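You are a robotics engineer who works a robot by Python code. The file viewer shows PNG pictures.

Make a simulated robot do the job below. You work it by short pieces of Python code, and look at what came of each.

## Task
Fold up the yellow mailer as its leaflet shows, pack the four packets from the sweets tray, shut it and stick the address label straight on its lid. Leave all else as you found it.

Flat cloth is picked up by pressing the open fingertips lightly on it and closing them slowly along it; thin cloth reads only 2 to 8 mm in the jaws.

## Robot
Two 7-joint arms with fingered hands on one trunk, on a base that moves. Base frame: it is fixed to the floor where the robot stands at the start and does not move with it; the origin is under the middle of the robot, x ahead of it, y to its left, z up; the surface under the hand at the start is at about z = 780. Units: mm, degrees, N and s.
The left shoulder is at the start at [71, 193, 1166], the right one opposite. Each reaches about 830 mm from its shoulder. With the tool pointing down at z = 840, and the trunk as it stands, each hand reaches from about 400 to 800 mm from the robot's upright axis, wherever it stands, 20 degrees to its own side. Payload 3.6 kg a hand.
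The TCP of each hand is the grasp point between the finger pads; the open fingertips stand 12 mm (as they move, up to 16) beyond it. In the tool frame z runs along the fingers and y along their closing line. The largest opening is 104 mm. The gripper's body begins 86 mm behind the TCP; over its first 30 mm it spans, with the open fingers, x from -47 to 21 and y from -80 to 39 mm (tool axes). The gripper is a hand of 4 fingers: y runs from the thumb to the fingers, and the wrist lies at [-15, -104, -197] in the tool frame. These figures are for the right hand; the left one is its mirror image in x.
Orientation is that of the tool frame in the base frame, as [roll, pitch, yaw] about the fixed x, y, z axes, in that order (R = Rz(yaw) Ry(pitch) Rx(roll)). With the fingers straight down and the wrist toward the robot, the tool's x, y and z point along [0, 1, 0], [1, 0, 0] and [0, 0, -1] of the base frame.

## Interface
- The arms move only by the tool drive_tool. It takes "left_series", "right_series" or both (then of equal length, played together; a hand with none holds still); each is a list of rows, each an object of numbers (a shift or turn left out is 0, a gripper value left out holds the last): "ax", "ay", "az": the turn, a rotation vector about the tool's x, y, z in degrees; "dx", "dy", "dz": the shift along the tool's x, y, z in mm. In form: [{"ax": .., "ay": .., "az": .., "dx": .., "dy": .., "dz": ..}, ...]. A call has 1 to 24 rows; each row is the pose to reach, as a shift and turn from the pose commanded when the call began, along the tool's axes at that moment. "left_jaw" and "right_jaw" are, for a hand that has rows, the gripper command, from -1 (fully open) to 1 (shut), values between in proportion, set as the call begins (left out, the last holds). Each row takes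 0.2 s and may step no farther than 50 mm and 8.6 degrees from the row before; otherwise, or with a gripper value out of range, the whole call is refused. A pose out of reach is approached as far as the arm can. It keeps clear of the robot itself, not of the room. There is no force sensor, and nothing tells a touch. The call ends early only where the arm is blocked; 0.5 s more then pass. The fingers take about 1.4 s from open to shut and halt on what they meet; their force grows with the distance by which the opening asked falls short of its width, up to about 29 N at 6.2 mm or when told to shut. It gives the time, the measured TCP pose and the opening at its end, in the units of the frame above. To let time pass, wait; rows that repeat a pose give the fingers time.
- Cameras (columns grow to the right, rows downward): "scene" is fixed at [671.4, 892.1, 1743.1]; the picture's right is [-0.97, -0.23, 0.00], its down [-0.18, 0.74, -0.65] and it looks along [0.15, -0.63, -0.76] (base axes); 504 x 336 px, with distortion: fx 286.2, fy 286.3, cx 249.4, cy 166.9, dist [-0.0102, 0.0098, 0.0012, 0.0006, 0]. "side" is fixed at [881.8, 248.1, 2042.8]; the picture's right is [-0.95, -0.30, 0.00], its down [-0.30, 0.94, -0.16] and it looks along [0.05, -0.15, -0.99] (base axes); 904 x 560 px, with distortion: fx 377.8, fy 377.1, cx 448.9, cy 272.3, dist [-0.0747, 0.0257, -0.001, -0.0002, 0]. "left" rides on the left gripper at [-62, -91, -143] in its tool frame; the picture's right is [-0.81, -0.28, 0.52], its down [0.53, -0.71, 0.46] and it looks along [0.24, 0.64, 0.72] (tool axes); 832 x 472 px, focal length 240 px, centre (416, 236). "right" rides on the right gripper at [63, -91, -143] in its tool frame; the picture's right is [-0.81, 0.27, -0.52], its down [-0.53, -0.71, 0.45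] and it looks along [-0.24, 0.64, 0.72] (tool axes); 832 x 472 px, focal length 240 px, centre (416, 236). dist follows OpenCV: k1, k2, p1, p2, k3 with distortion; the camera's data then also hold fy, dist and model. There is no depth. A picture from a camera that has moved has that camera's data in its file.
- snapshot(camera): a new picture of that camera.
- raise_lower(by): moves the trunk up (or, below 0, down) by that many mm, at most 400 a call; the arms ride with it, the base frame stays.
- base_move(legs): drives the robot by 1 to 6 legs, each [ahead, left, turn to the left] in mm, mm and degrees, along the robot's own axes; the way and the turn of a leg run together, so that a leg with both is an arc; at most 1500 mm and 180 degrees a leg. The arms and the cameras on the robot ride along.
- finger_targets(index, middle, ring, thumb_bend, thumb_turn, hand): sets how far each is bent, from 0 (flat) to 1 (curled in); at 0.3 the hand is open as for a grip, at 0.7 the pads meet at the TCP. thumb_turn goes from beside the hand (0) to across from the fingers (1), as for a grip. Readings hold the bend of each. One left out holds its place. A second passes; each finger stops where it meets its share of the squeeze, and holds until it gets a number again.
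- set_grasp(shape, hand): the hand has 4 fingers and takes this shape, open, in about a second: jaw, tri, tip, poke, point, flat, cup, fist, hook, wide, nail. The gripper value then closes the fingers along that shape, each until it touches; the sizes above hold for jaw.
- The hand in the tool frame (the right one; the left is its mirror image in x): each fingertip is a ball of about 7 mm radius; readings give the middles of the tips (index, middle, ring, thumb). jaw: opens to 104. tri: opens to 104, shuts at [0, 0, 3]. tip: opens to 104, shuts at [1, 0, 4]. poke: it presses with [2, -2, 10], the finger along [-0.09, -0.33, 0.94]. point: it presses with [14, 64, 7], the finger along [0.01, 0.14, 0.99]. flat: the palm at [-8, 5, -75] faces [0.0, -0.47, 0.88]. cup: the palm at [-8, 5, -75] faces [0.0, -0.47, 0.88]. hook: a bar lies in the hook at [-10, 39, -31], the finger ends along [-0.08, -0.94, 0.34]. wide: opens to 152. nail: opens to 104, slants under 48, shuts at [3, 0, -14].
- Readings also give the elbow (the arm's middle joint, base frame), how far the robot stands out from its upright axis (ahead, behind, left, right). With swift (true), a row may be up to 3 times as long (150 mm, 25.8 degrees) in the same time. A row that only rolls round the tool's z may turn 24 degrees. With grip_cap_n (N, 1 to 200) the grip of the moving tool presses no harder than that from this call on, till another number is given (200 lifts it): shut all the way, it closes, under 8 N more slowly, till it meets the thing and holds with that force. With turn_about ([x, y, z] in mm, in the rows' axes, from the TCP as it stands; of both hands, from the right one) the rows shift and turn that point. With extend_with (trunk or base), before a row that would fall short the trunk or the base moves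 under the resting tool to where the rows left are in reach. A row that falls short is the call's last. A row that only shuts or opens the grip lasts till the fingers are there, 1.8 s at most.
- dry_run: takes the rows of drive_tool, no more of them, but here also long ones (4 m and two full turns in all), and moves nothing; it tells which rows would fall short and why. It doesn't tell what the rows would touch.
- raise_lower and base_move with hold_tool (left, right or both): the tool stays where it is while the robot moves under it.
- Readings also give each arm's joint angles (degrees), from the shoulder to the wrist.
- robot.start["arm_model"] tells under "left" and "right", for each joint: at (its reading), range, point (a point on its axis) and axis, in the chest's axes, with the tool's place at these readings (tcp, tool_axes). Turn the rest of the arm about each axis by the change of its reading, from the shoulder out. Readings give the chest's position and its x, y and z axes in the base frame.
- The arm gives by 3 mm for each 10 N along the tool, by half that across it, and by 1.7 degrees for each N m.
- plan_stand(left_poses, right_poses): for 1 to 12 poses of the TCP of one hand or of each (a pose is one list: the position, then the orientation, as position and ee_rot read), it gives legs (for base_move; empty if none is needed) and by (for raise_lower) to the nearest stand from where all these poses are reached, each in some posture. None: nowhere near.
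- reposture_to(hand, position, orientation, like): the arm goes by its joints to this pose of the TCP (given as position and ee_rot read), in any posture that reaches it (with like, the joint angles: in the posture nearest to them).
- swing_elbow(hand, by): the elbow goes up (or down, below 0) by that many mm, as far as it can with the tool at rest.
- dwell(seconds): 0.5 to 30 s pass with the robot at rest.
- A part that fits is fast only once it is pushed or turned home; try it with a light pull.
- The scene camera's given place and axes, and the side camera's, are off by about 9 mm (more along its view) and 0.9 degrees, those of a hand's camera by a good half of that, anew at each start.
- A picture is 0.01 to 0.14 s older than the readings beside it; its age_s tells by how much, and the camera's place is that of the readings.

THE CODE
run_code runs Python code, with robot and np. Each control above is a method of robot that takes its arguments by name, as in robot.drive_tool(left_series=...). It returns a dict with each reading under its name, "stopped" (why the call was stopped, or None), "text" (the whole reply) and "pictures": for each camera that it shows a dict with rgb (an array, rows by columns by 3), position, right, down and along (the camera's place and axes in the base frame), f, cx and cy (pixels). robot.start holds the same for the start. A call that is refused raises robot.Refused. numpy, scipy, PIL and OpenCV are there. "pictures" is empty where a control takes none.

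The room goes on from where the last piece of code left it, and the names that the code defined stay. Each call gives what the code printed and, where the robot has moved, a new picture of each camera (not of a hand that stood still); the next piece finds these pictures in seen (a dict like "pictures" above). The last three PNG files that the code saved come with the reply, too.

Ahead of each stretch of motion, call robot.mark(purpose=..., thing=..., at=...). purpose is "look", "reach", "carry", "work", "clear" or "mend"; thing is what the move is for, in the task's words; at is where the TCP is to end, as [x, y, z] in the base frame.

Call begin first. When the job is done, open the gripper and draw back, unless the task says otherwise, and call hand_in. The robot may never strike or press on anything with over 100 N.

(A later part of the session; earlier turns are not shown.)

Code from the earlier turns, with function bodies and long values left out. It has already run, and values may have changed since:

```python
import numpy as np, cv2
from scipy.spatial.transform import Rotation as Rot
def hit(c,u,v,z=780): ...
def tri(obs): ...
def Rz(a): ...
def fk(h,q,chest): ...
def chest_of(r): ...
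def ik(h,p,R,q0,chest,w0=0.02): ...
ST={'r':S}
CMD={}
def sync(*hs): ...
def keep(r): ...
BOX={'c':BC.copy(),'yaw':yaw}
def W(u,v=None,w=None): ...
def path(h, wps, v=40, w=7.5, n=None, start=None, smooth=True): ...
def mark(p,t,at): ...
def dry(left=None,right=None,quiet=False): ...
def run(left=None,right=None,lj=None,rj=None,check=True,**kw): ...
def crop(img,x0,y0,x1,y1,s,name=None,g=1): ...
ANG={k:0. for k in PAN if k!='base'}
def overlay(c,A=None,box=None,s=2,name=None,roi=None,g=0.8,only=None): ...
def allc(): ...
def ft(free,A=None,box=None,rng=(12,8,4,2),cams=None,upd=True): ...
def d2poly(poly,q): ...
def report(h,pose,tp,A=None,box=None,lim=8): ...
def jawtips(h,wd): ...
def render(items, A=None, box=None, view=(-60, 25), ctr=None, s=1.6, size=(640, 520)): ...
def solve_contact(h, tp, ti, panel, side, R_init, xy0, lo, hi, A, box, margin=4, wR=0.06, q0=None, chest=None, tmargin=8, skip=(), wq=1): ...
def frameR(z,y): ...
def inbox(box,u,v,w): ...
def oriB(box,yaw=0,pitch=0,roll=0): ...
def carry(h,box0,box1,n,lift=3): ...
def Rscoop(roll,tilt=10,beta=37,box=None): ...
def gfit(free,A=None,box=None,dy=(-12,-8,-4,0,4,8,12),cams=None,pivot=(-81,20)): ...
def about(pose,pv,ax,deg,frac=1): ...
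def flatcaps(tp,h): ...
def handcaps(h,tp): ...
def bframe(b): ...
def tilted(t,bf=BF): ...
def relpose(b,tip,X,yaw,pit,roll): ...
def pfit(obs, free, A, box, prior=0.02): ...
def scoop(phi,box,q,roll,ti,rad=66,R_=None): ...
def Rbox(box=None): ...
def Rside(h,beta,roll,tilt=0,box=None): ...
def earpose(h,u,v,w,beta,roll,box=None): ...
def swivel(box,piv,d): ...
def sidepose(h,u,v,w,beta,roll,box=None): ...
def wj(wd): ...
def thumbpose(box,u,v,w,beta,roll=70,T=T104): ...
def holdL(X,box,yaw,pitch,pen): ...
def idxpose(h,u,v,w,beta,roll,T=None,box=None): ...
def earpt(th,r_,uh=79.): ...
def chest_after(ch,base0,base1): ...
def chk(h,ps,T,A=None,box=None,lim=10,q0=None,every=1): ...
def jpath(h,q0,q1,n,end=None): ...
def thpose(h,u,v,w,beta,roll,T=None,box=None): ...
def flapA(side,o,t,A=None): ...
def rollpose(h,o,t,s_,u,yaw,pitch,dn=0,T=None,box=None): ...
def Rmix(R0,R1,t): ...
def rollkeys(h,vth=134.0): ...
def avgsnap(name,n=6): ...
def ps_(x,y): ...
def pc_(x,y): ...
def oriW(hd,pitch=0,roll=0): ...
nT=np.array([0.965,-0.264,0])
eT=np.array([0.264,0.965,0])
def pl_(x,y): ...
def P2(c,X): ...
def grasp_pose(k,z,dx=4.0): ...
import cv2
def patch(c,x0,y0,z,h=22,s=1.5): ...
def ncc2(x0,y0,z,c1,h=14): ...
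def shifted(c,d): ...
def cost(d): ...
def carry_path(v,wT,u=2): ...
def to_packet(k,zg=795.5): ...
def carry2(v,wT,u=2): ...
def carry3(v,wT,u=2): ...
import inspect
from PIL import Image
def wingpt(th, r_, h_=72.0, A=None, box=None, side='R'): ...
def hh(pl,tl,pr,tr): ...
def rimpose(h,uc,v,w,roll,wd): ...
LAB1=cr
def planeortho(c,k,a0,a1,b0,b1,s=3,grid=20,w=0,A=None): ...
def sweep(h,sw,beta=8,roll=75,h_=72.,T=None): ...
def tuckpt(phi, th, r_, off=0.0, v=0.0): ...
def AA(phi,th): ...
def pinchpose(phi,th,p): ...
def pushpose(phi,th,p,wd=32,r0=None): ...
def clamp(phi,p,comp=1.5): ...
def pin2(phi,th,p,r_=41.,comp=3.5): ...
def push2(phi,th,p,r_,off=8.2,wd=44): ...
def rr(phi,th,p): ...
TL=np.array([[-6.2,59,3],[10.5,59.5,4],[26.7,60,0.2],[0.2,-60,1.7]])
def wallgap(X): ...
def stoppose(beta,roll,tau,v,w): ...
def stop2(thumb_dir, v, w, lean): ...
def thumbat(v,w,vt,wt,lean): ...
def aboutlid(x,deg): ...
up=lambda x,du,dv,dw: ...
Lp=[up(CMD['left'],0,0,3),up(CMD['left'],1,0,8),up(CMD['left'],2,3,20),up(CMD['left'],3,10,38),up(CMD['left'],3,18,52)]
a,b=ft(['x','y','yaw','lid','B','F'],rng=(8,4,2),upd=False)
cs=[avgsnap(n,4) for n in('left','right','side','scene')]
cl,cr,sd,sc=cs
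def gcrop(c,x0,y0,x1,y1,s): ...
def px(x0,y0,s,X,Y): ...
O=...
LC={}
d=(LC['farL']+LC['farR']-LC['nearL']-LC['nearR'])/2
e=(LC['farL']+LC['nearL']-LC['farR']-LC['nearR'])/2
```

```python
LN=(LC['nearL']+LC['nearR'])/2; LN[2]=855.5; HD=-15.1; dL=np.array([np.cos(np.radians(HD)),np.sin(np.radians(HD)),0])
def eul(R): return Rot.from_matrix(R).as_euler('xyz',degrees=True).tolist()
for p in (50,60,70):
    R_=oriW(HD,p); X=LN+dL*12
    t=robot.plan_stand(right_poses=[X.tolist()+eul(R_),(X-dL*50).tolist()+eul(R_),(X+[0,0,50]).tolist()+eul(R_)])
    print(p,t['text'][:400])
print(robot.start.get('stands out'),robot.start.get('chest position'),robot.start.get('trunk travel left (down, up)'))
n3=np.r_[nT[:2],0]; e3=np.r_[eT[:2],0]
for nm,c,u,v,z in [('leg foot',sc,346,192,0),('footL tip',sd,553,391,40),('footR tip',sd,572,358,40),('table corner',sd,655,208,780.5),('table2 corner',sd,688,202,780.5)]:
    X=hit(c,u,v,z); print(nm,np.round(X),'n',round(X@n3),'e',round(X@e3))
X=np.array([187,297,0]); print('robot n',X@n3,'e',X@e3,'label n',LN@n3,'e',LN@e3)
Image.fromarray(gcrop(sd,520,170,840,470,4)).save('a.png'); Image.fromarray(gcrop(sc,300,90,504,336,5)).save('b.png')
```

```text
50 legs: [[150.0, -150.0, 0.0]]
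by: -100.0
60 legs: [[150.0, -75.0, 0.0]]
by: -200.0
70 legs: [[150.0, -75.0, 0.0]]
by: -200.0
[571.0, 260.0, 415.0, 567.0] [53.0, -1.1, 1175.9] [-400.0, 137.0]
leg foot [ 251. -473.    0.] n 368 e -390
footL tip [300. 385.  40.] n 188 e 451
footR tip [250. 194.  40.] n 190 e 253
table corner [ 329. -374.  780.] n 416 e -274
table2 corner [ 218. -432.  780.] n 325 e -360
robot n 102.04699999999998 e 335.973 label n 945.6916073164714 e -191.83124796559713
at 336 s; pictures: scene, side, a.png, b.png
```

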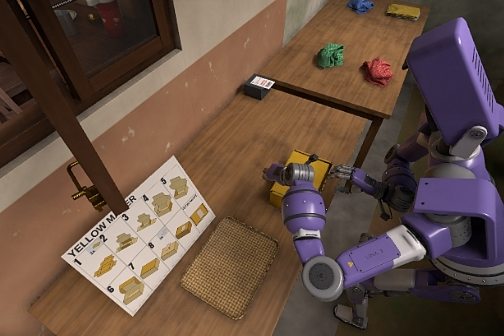

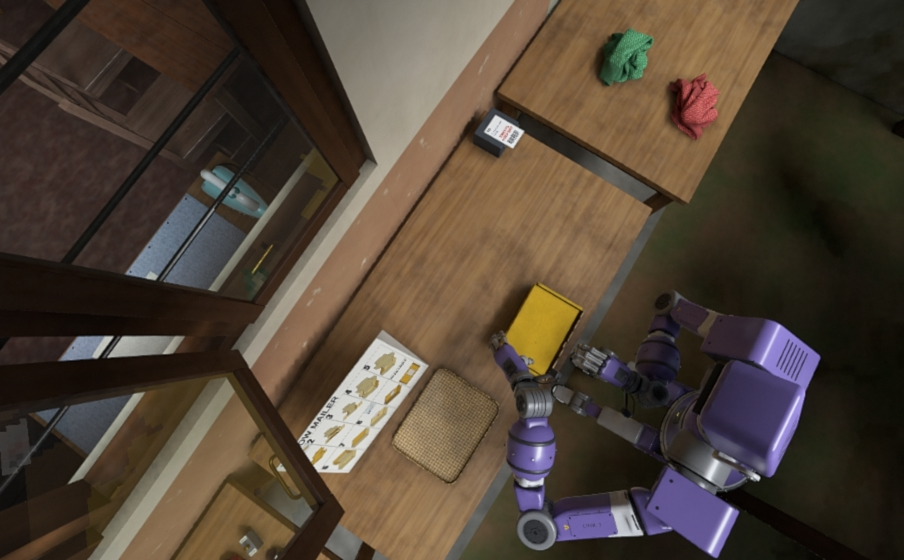

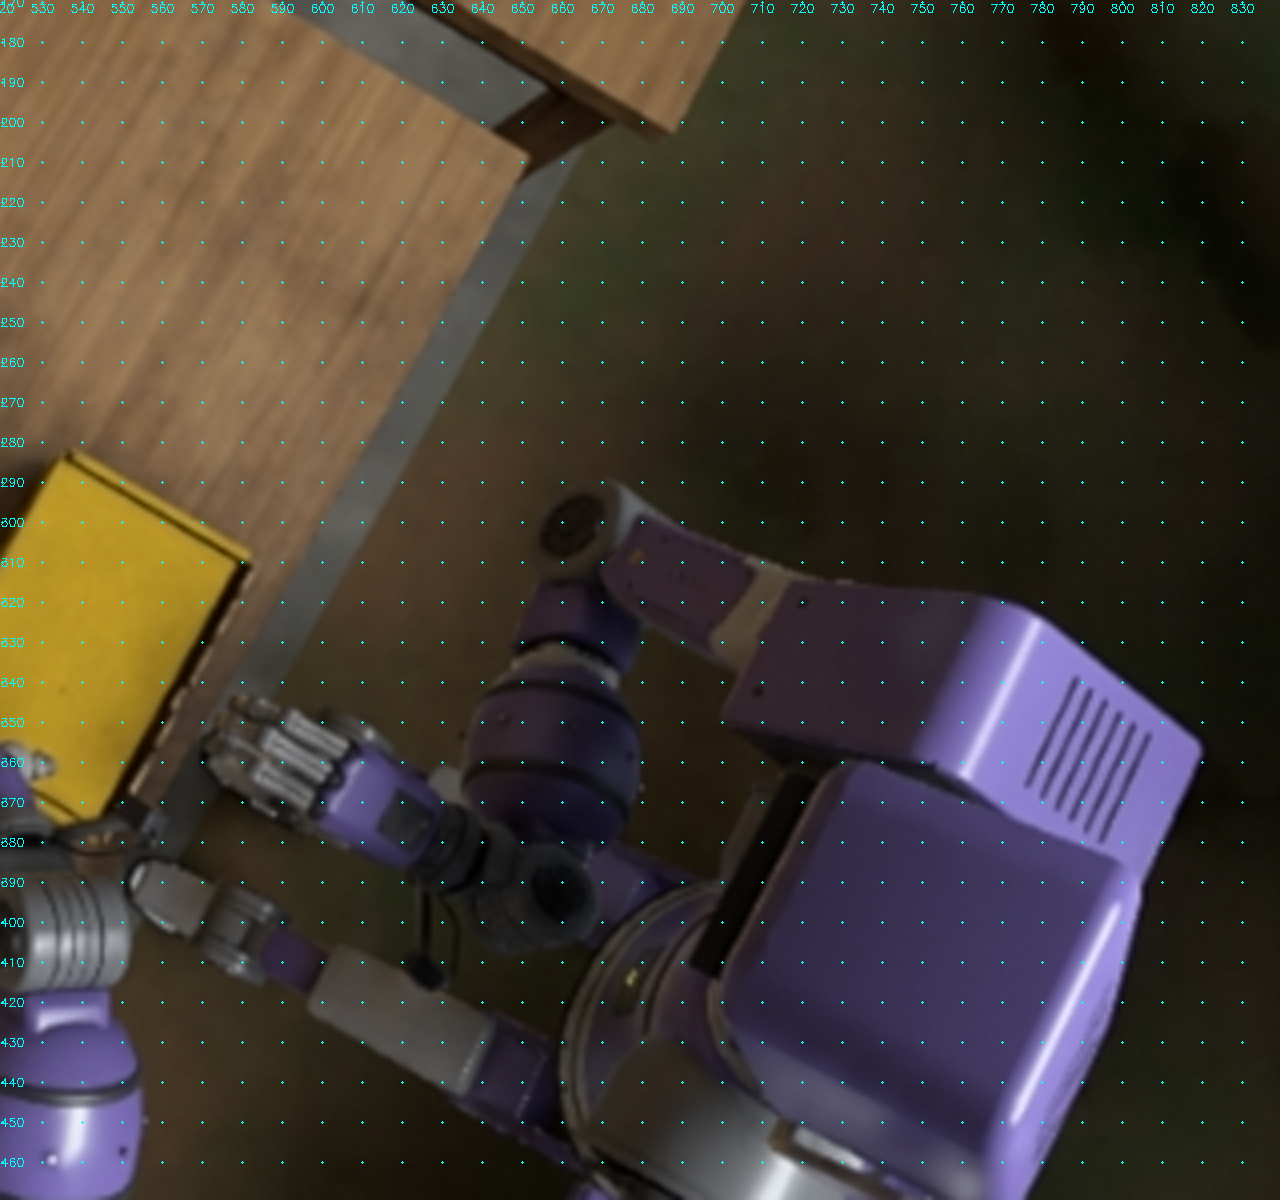

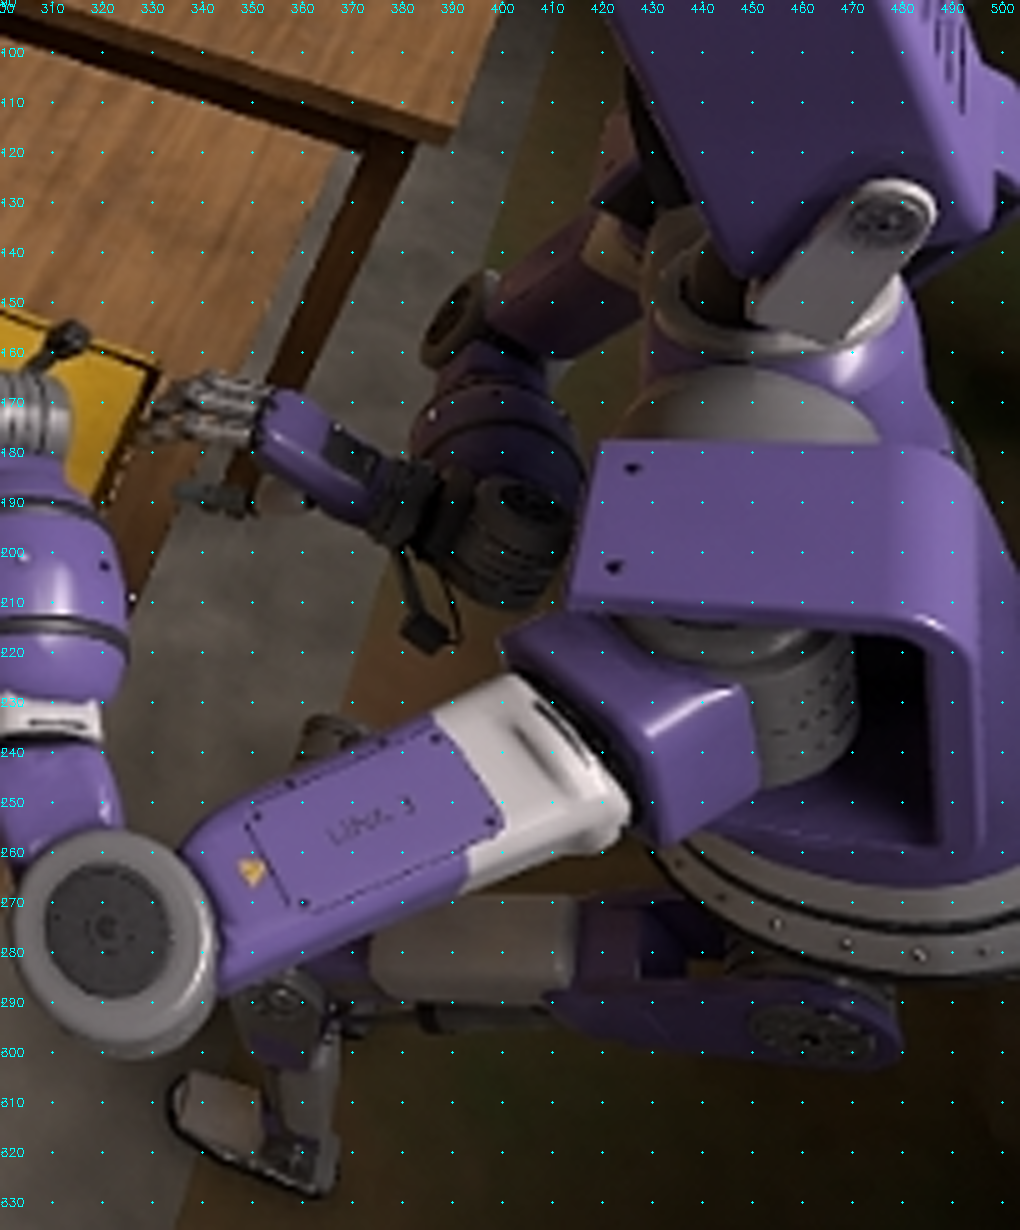

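```python
b0_=tuple(ST['r']['robot x, y, heading']); ch0=chest_of(ST['r']); qR0=np.array(ST['r']['right_joint angles']); print(b0_,qR0)
def standto(ah,lf):
    h=np.radians(b0_[2]); return (b0_[0]+ah*np.cos(h)-lf*np.sin(h),b0_[1]+ah*np.sin(h)+lf*np.cos(h),b0_[2])
PL=60
def labpose(d,up=0,p=PL):
    R_=oriW(HD,p); return (LN+dL*d+[0,0,up]-R_@np.array([0,-0.5,3.5]),R_)
for ah,lf in [(100,-300),(100,-360),(120,-330),(140,-330),(140,-380),(140,-280)]:
    b1=standto(ah,lf); ch=chest_after(ch0,b0_,b1)
    Rr=Rz(0); p0=CMD['right'][0]+np.r_[np.array(b1[:2])-b0_[:2],0]
    q=qR0.copy(); out=[]
    for x in path('right',[labpose(-45,10),labpose(14)],start=(p0,CMD['right'][1]),v=30):
        q,e1,e2=ik('right',x[0],x[1],q,ch)
    J=fk('right',q,ch)[2]
    print((ah,lf),q.round(),round(e1,1),'elbow',J[3].round(),'wrist',J[5].round(),'n0',round(np.array(b1[:2])@nT[:2]))
```

```text
(187.0, 297.0, -14.9) [ 41.8  23.  -90.8 135.3 -79.  -95.   68.2]
(100, -300) [ 76.  33. -71.  61. -72. -39. 138.] 0.0 elbow [ 391. -424.  985.] wrist [ 653. -394.  866.] n0 204
(100, -360) [ 76.  27. -71.  62. -67. -42. 129.] 0.0 elbow [ 392. -456.  975.] wrist [ 653. -394.  866.] n0 205
(120, -330) [ 74.  33. -71.  68. -67. -43. 129.] 0.0 elbow [ 393. -458.  977.] wrist [ 653. -394.  866.] n0 224
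(140, -330) [ 72.  36. -71.  75. -65. -45. 126.] 0.0 elbow [ 397. -473.  976.] wrist [ 653. -394.  866.] n0 244
(140, -380) [ 72.  31. -71.  75. -62. -48. 120.] 0.0 elbow [ 402. -498.  965.] wrist [ 653. -394.  866.] n0 245
(140, -280) [ 72.  41. -71.  73. -69. -42. 134.] 0.0 elbow [ 395. -444.  987.] wrist [ 653. -394.  866.] n0 244
at 336 s; pictures: none, as the robot has not moved
```

```python
b1=standto(110,-300); dv=np.r_[np.array(b1[:2])-b0_[:2],0]
for h,T in(('left',TL),('right',jawtips('right',44))):
    print(h,set(sum([report(h,(CMD[h][0]+dv*t,CMD[h][1]),T,lim=15).split() for t in np.linspace(0,1,15)],[])))
print(ST['r']['left_elbow'],ST['r']['right_elbow'])
mark('reach','address label',labpose(14)[0])
r=keep(robot.base_move(legs=[[110,-300,0]])); sync()
print(r['stopped'],r['robot x, y, heading'],r['right_position'],r['left_position'])
```

```text
left set()
right set()
[553.7, 623.5, 1063.6] [249.7, -23.8, 874.9]
None [215.0, -20.2, -14.9] [542.0, -104.5, 923.9] [723.4, -78.9, 915.3]
at 339 s; pictures: scene, right, left, side
```

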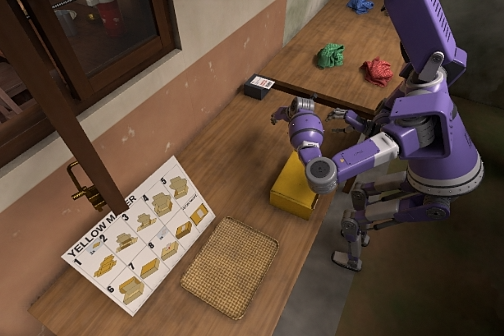

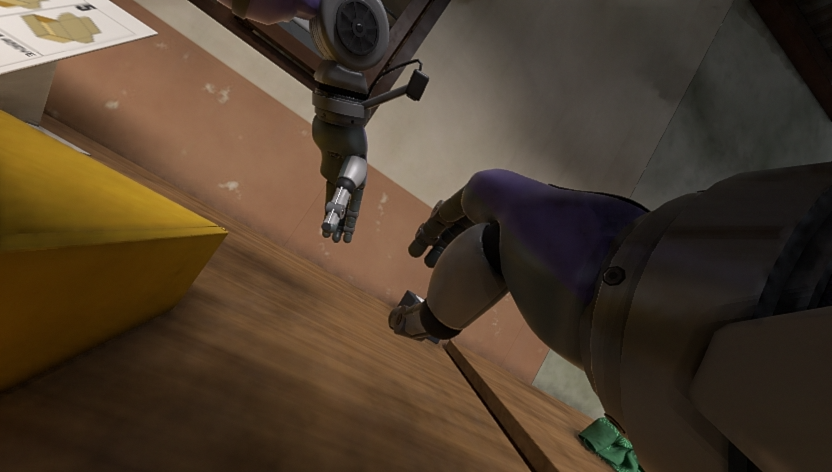

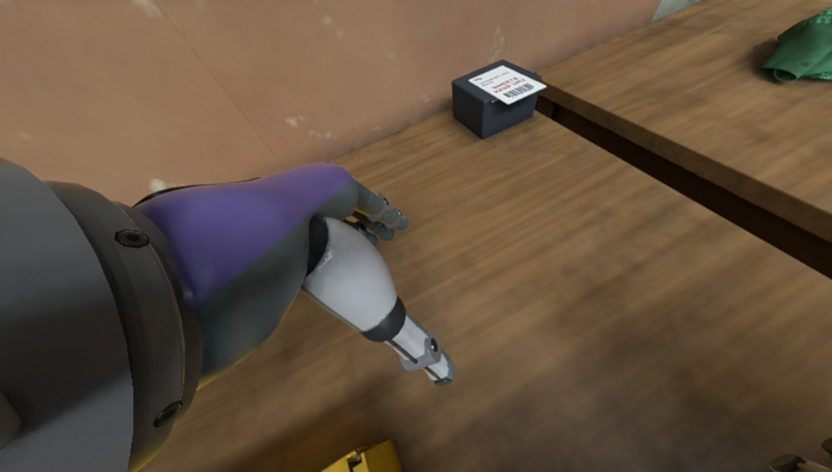

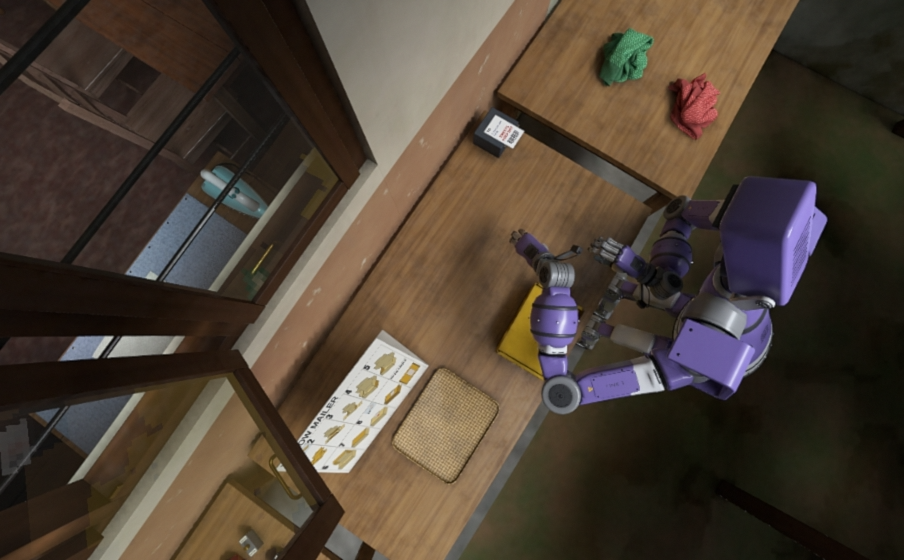

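```python
o=[(sd,520+675/4-0.5,170+133/4-0.5),(sc,300+450/5-0.5,90+128/5-0.5)]
T2=tri(o); T2=np.array(T2[0] if isinstance(T2,tuple) else T2); print('table2 corner',T2.round(),'n',T2@n3,'e',T2@e3)
cl2=avgsnap('left',4); LAB2=cl2
Image.fromarray(gcrop(cl2,440,50,560,145,10)).save('a.png')
qR0=np.array(ST['r']['right_joint angles']); c_=chest_of(ST['r'])
pre=labpose(-30,0)
Rp=path('right',[(CMD['right'][0]*0.5+pre[0]*0.5+[0,0,25],Rmix(CMD['right'][1],pre[1],0.5)),labpose(-65,8),pre],v=42)
q=qR0.copy()
for x in Rp:
    q,e1,e2=ik('right',x[0],x[1],q,c_); J=fk('right',q,c_)[2]
    print(x[0].round(),q.round(),'elbow',J[3].round(),'e',round(J[3]@e3),'n',round(J[3]@n3),'wrist',J[5].round())
dry(None,Rp)
```

```text
table2 corner [ 220. -430.  779.] n 325.45550627065177 e -356.69037487817894
[ 555. -120.  923.] [ 43.  26. -89. 136. -76. -94.  70.] elbow [ 280. -352.  882.] e -266 n 363 wrist [338. -78. 953.]
[ 582. -150.  922.] [ 47.  31. -85. 136. -70. -90.  74.] elbow [ 287. -382.  898.] e -293 n 377 wrist [ 365. -108.  949.]
[ 609. -180.  920.] [ 50.  36. -81. 135. -65. -87.  79.] elbow [ 291. -408.  916.] e -317 n 389 wrist [ 391. -138.  945.]
[ 636. -210.  919.] [ 53.  40. -78. 133. -60. -82.  84.] elbow [ 295. -429.  934.] e -337 n 398 wrist [ 418. -168.  942.]
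[ 663. -240.  917.] [ 55.  44. -75. 129. -56. -77.  89.] elbow [ 297. -446.  951.] e -352 n 404 wrist [ 445. -198.  938.]
[ 690. -271.  914.] [ 58.  46. -72. 124. -54. -72.  93.] elbow [ 299. -459.  965.] e -364 n 410 wrist [ 471. -228.  933.]
[ 713. -302.  904.] [ 59.  48. -71. 118. -54. -67.  99.] elbow [ 299. -467.  975.] e -371 n 412 wrist [ 494. -259.  920.]
[ 736. -334.  893.] [ 61.  49. -70. 111. -55. -61. 106.] elbow [ 303. -471.  981.] e -375 n 416 wrist [ 517. -291.  907.]
[ 759. -366.  883.] [ 63.  49. -69. 103. -57. -56. 112.] elbow [ 309. -472.  985.] e -374 n 423 wrist [ 540. -322.  895.]
[ 782. -397.  872.] [ 65.  48. -69.  94. -61. -51. 119.] elbow [ 319. -470.  986.] e -369 n 431 wrist [ 562. -354.  882.]
[ 810. -421.  862.] [ 68.  44. -69.  83. -65. -47. 126.] elbow [ 338. -460.  984.] e -355 n 448 wrist [ 591. -377.  870.]
[ 830. -426.  858.] [ 70.  41. -70.  77. -67. -44. 129.] elbow [ 354. -451.  982.] e -341 n 461 wrist [ 610. -382.  866.]
every row is in reach
right fingertips at the last pose, as now bent (base frame): [[848.0, -425.0, 880.0], [844.0, -441.0, 880.0], [837.0, -456.0, 883.0], [817.0, -423.0, 829.0]]
at 339 s; pictures: scene, side, a.png
```

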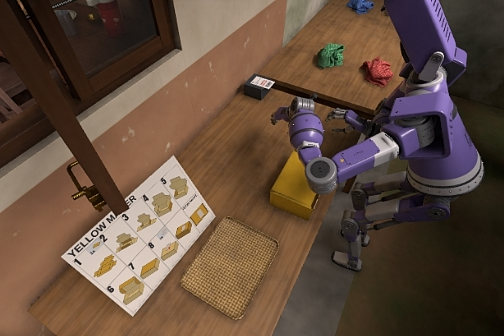

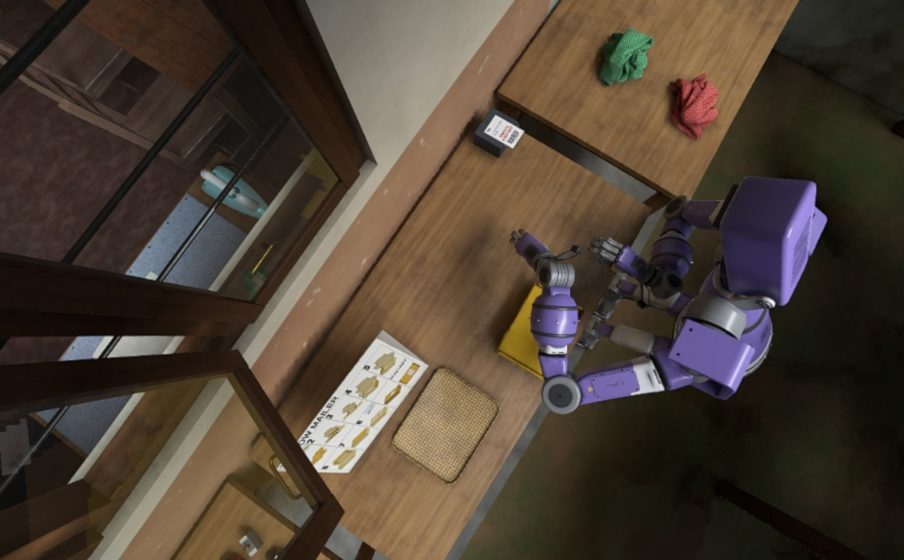

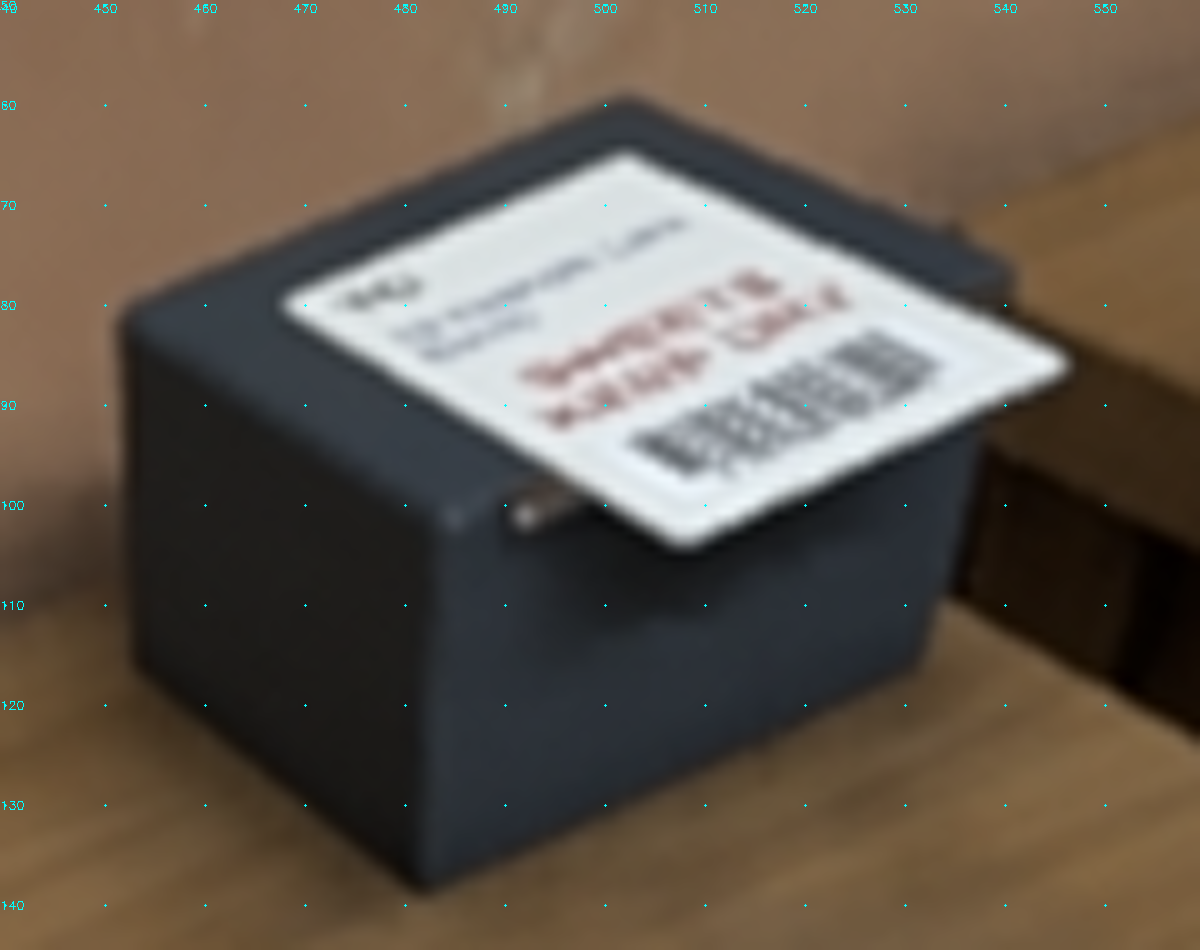

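```python
pre=labpose(-22,0)
Rp=path('right',[(CMD['right'][0]*0.5+pre[0]*0.5+[0,0,25],Rmix(CMD['right'][1],pre[1],0.5)),labpose(-62,8),pre],v=42)
mark('reach','address label',labpose(14)[0])
r=run(None,Rp,rj=wj(36))
cs=[avgsnap(n,3) for n in('left','right','side','scene')]; cl,cr,sd,sc=cs
print(r['right_position'],r['right_ee_rot'],r['right_gripper_width'],r['right_joint angles'],r['right_elbow'])
def dots(c,pts,roi,s):
    im=gcrop(c,*roi,s)
    for X in pts:
        u,v=P2(c,X); cv2.drawMarker(im,(int((u+.5-roi[0])*s),int((v+.5-roi[1])*s)),(255,0,0),0,14,1)
    return im
Image.fromarray(dots(cr,LC.values(),(300,190,540,400),5)).save('a.png')
Image.fromarray(dots(cl,LC.values(),(440,40,640,170),6)).save('b.png')
```

```text
[838.4, -428.8, 856.6] [120.5, 0.1, 74.8] 34.7 [70.3, 39.8, -69.0, 74.2, -67.6, -42.9, 129.9] [359.4, -444.9, 981.4]
at 343 s; pictures: scene, right, side, a.png, b.png
```

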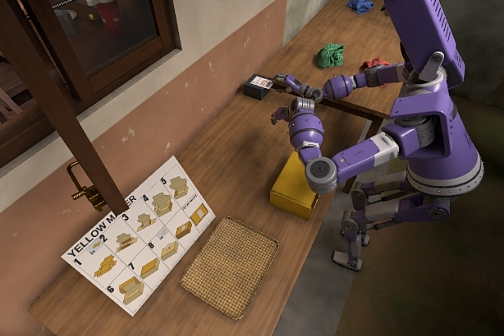

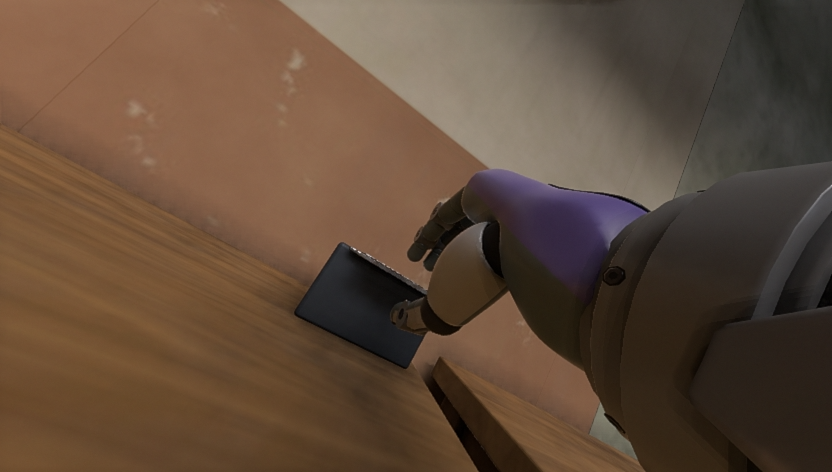

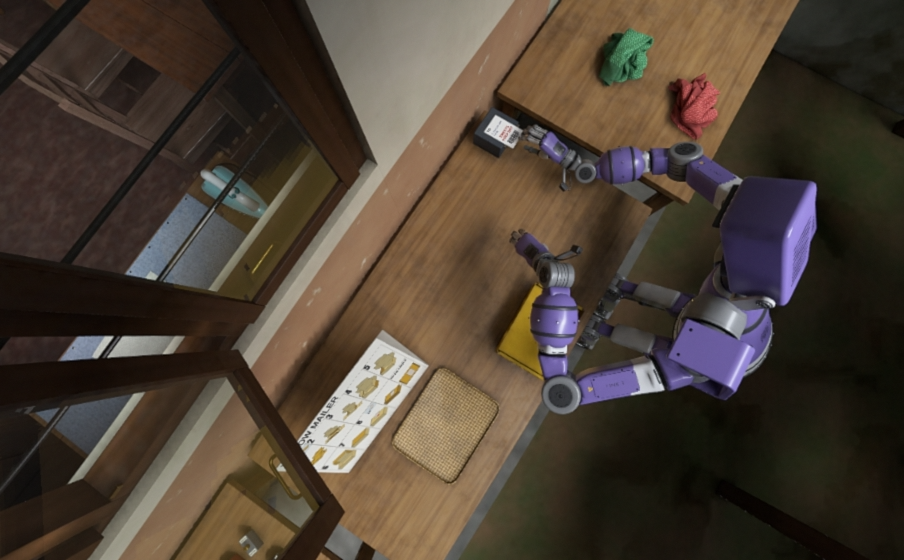

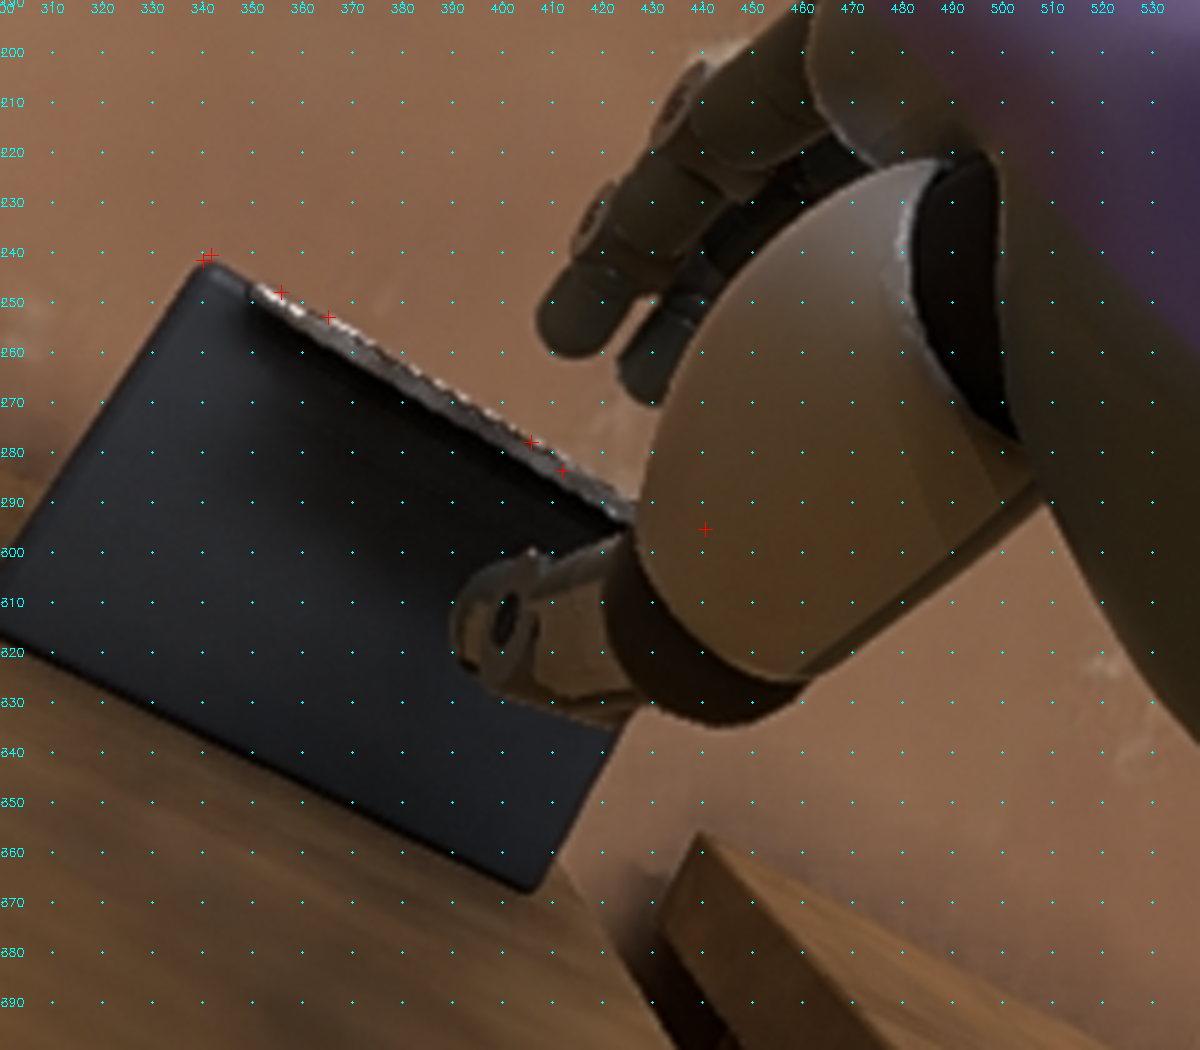

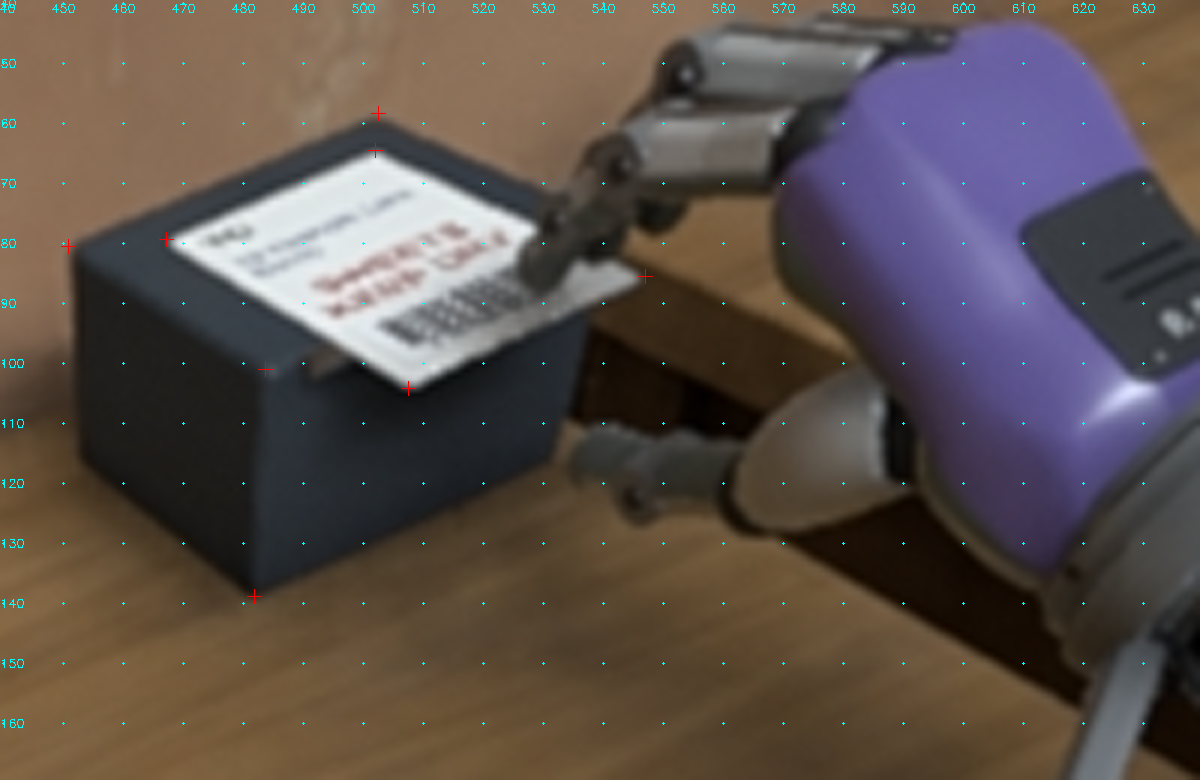

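```python
LN[2]=855.0
G=labpose(15,0)
r=run(None,path('right',[G],n=3))
r=run(None,[G],rj=1,grip_cap_n=12)
print(r['right_position'],G[0].round(1),r['right_gripper_width'],r['right_fingertips'],r['time'])
cs=[avgsnap(n,2) for n in('left','right','side','scene')]; cl,cr,sd,sc=cs
Image.fromarray(dots(cr,LC.values(),(300,190,540,400),5)).save('a.png')
Image.fromarray(dots(cl,LC.values(),(440,40,640,170),6)).save('b.png')
```

```text
[873.8, -438.5, 855.5] [ 873.  -437.6  857.2] 2.0 [[6.8, 7.0, 3.9], [-10.5, 8.0, 4.0], [-26.8, 6.1, 0.1], [-0.7, -8.4, 2.2]] 345.5
at 346 s; pictures: scene, right, side, a.png, b.png
```

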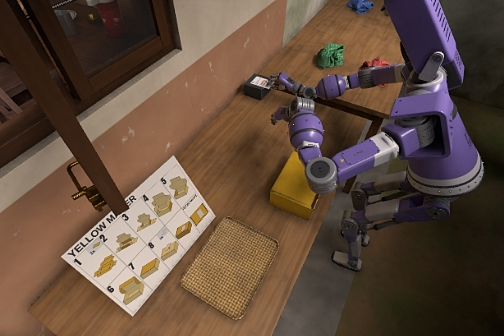

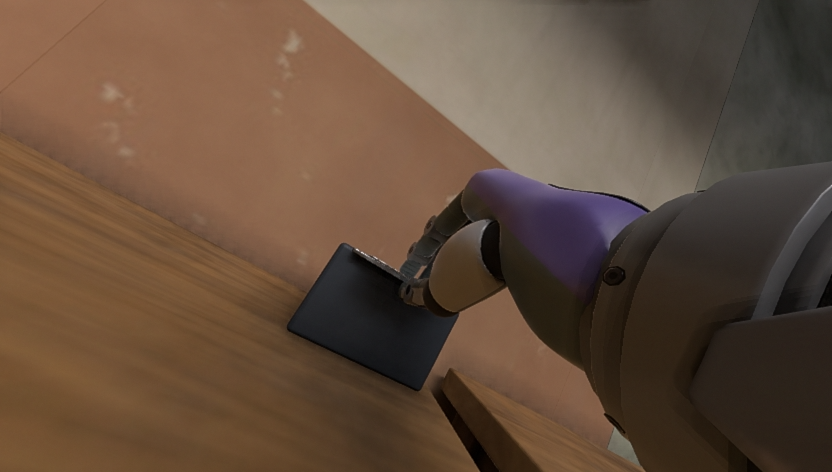

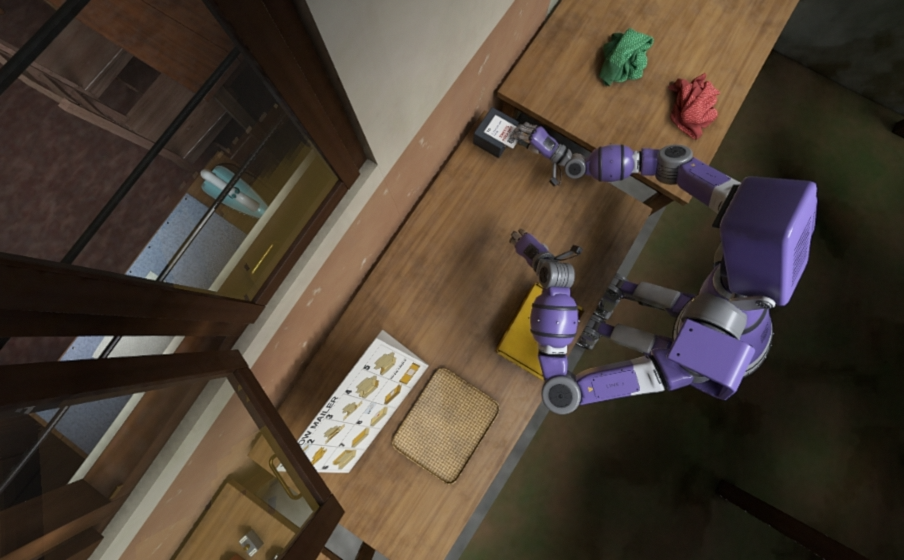

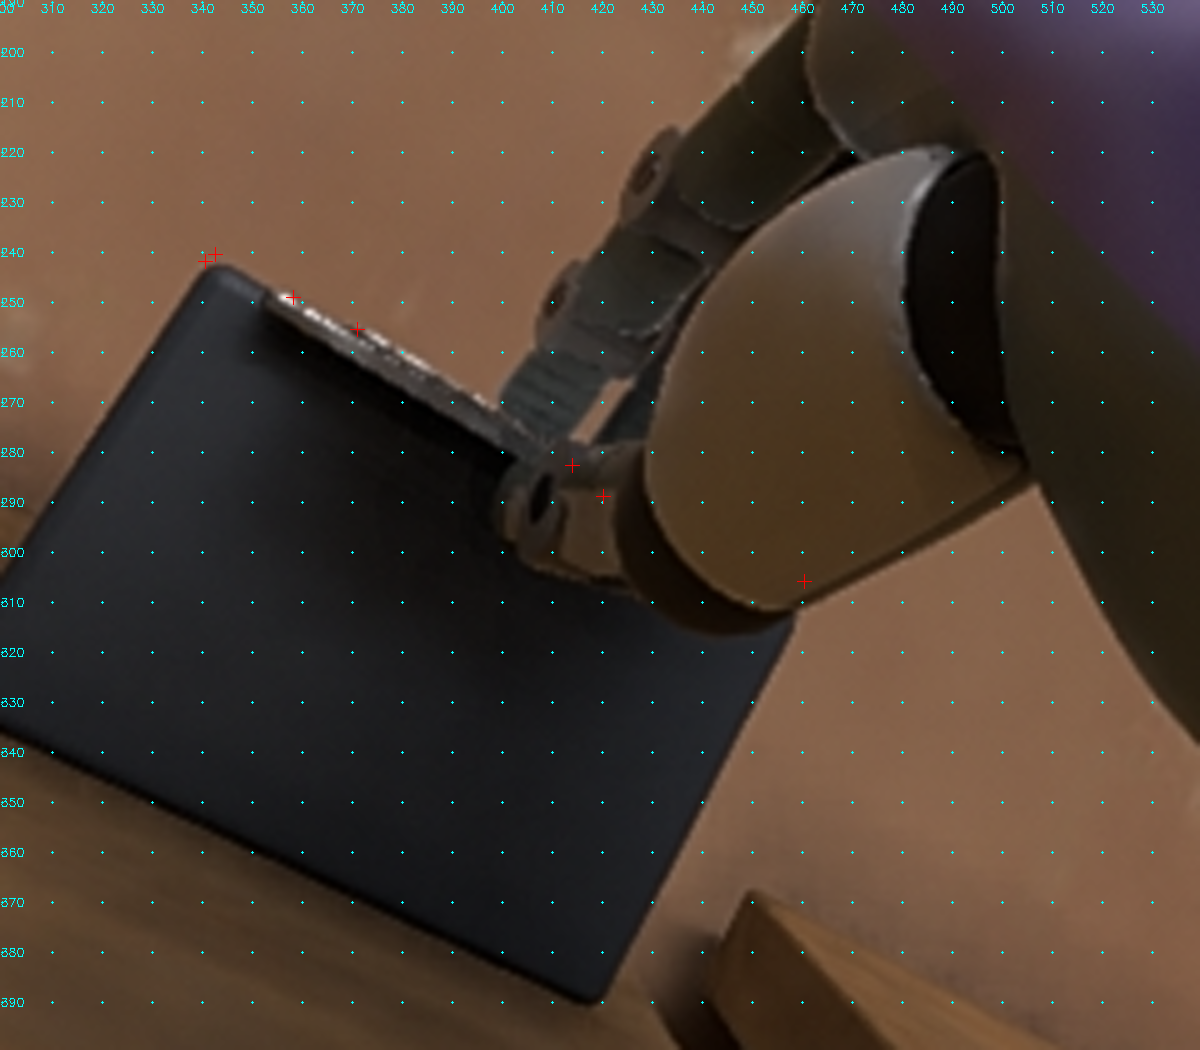

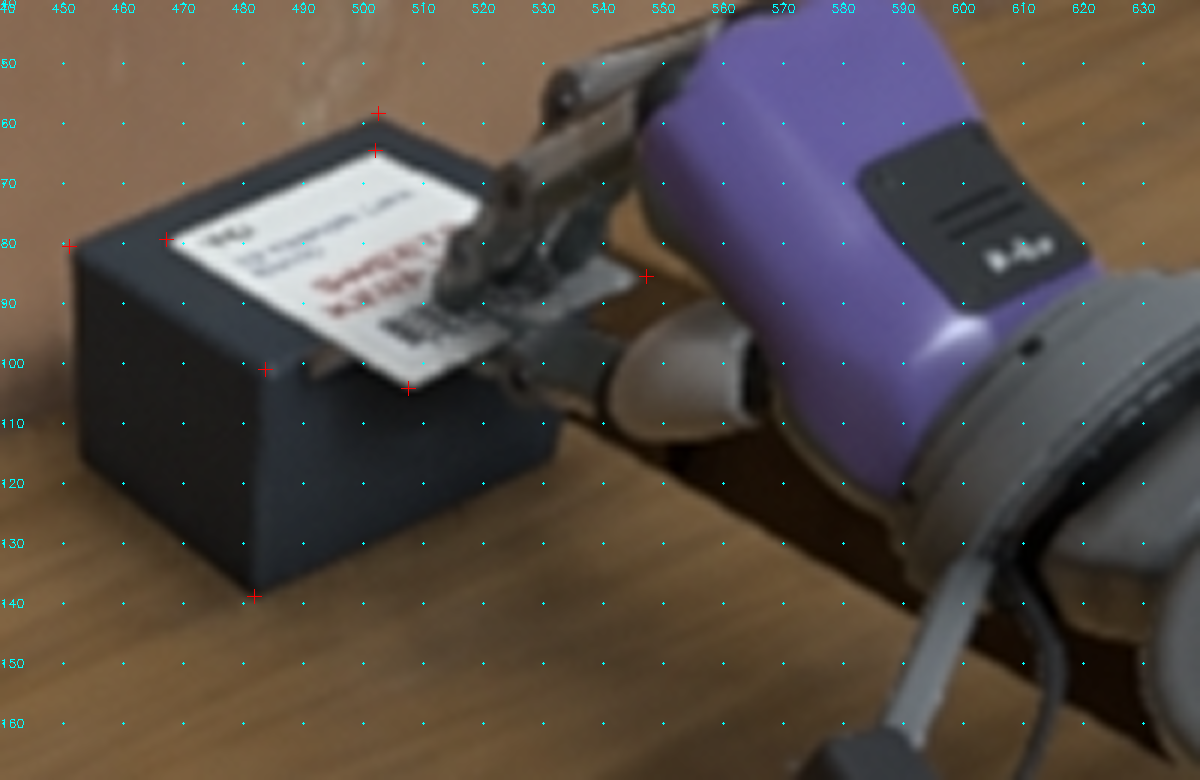

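```python
Rp=[labpose(14,3),labpose(11,9),labpose(6,17),labpose(-2,28),labpose(-12,40),labpose(-20,48)]
mark('carry','address label',W(-38,-18,100))
r=run(None,Rp)
print(r['right_position'],Rp[-1][0].round(1),r['right_gripper_width'],r['right_fingertips'])
cs=[avgsnap(n,2) for n in('left','right','side','scene')]; cl,cr,sd,sc=cs
Image.fromarray(dots(cr,LC.values(),(280,190,540,440),4)).save('a.png')
Image.fromarray(dots(cl,LC.values(),(440,10,640,170),6)).save('b.png')
```

```text
[839.0, -427.6, 904.7] [ 839.2 -428.4  905.2] 0.4 [[5.3, 6.4, 4.2], [-10.4, 5.3, 3.1], [-27.7, 4.4, -1.5], [-0.3, -4.4, 1.5]]
at 347 s; pictures: scene, right, side, a.png, b.png
```

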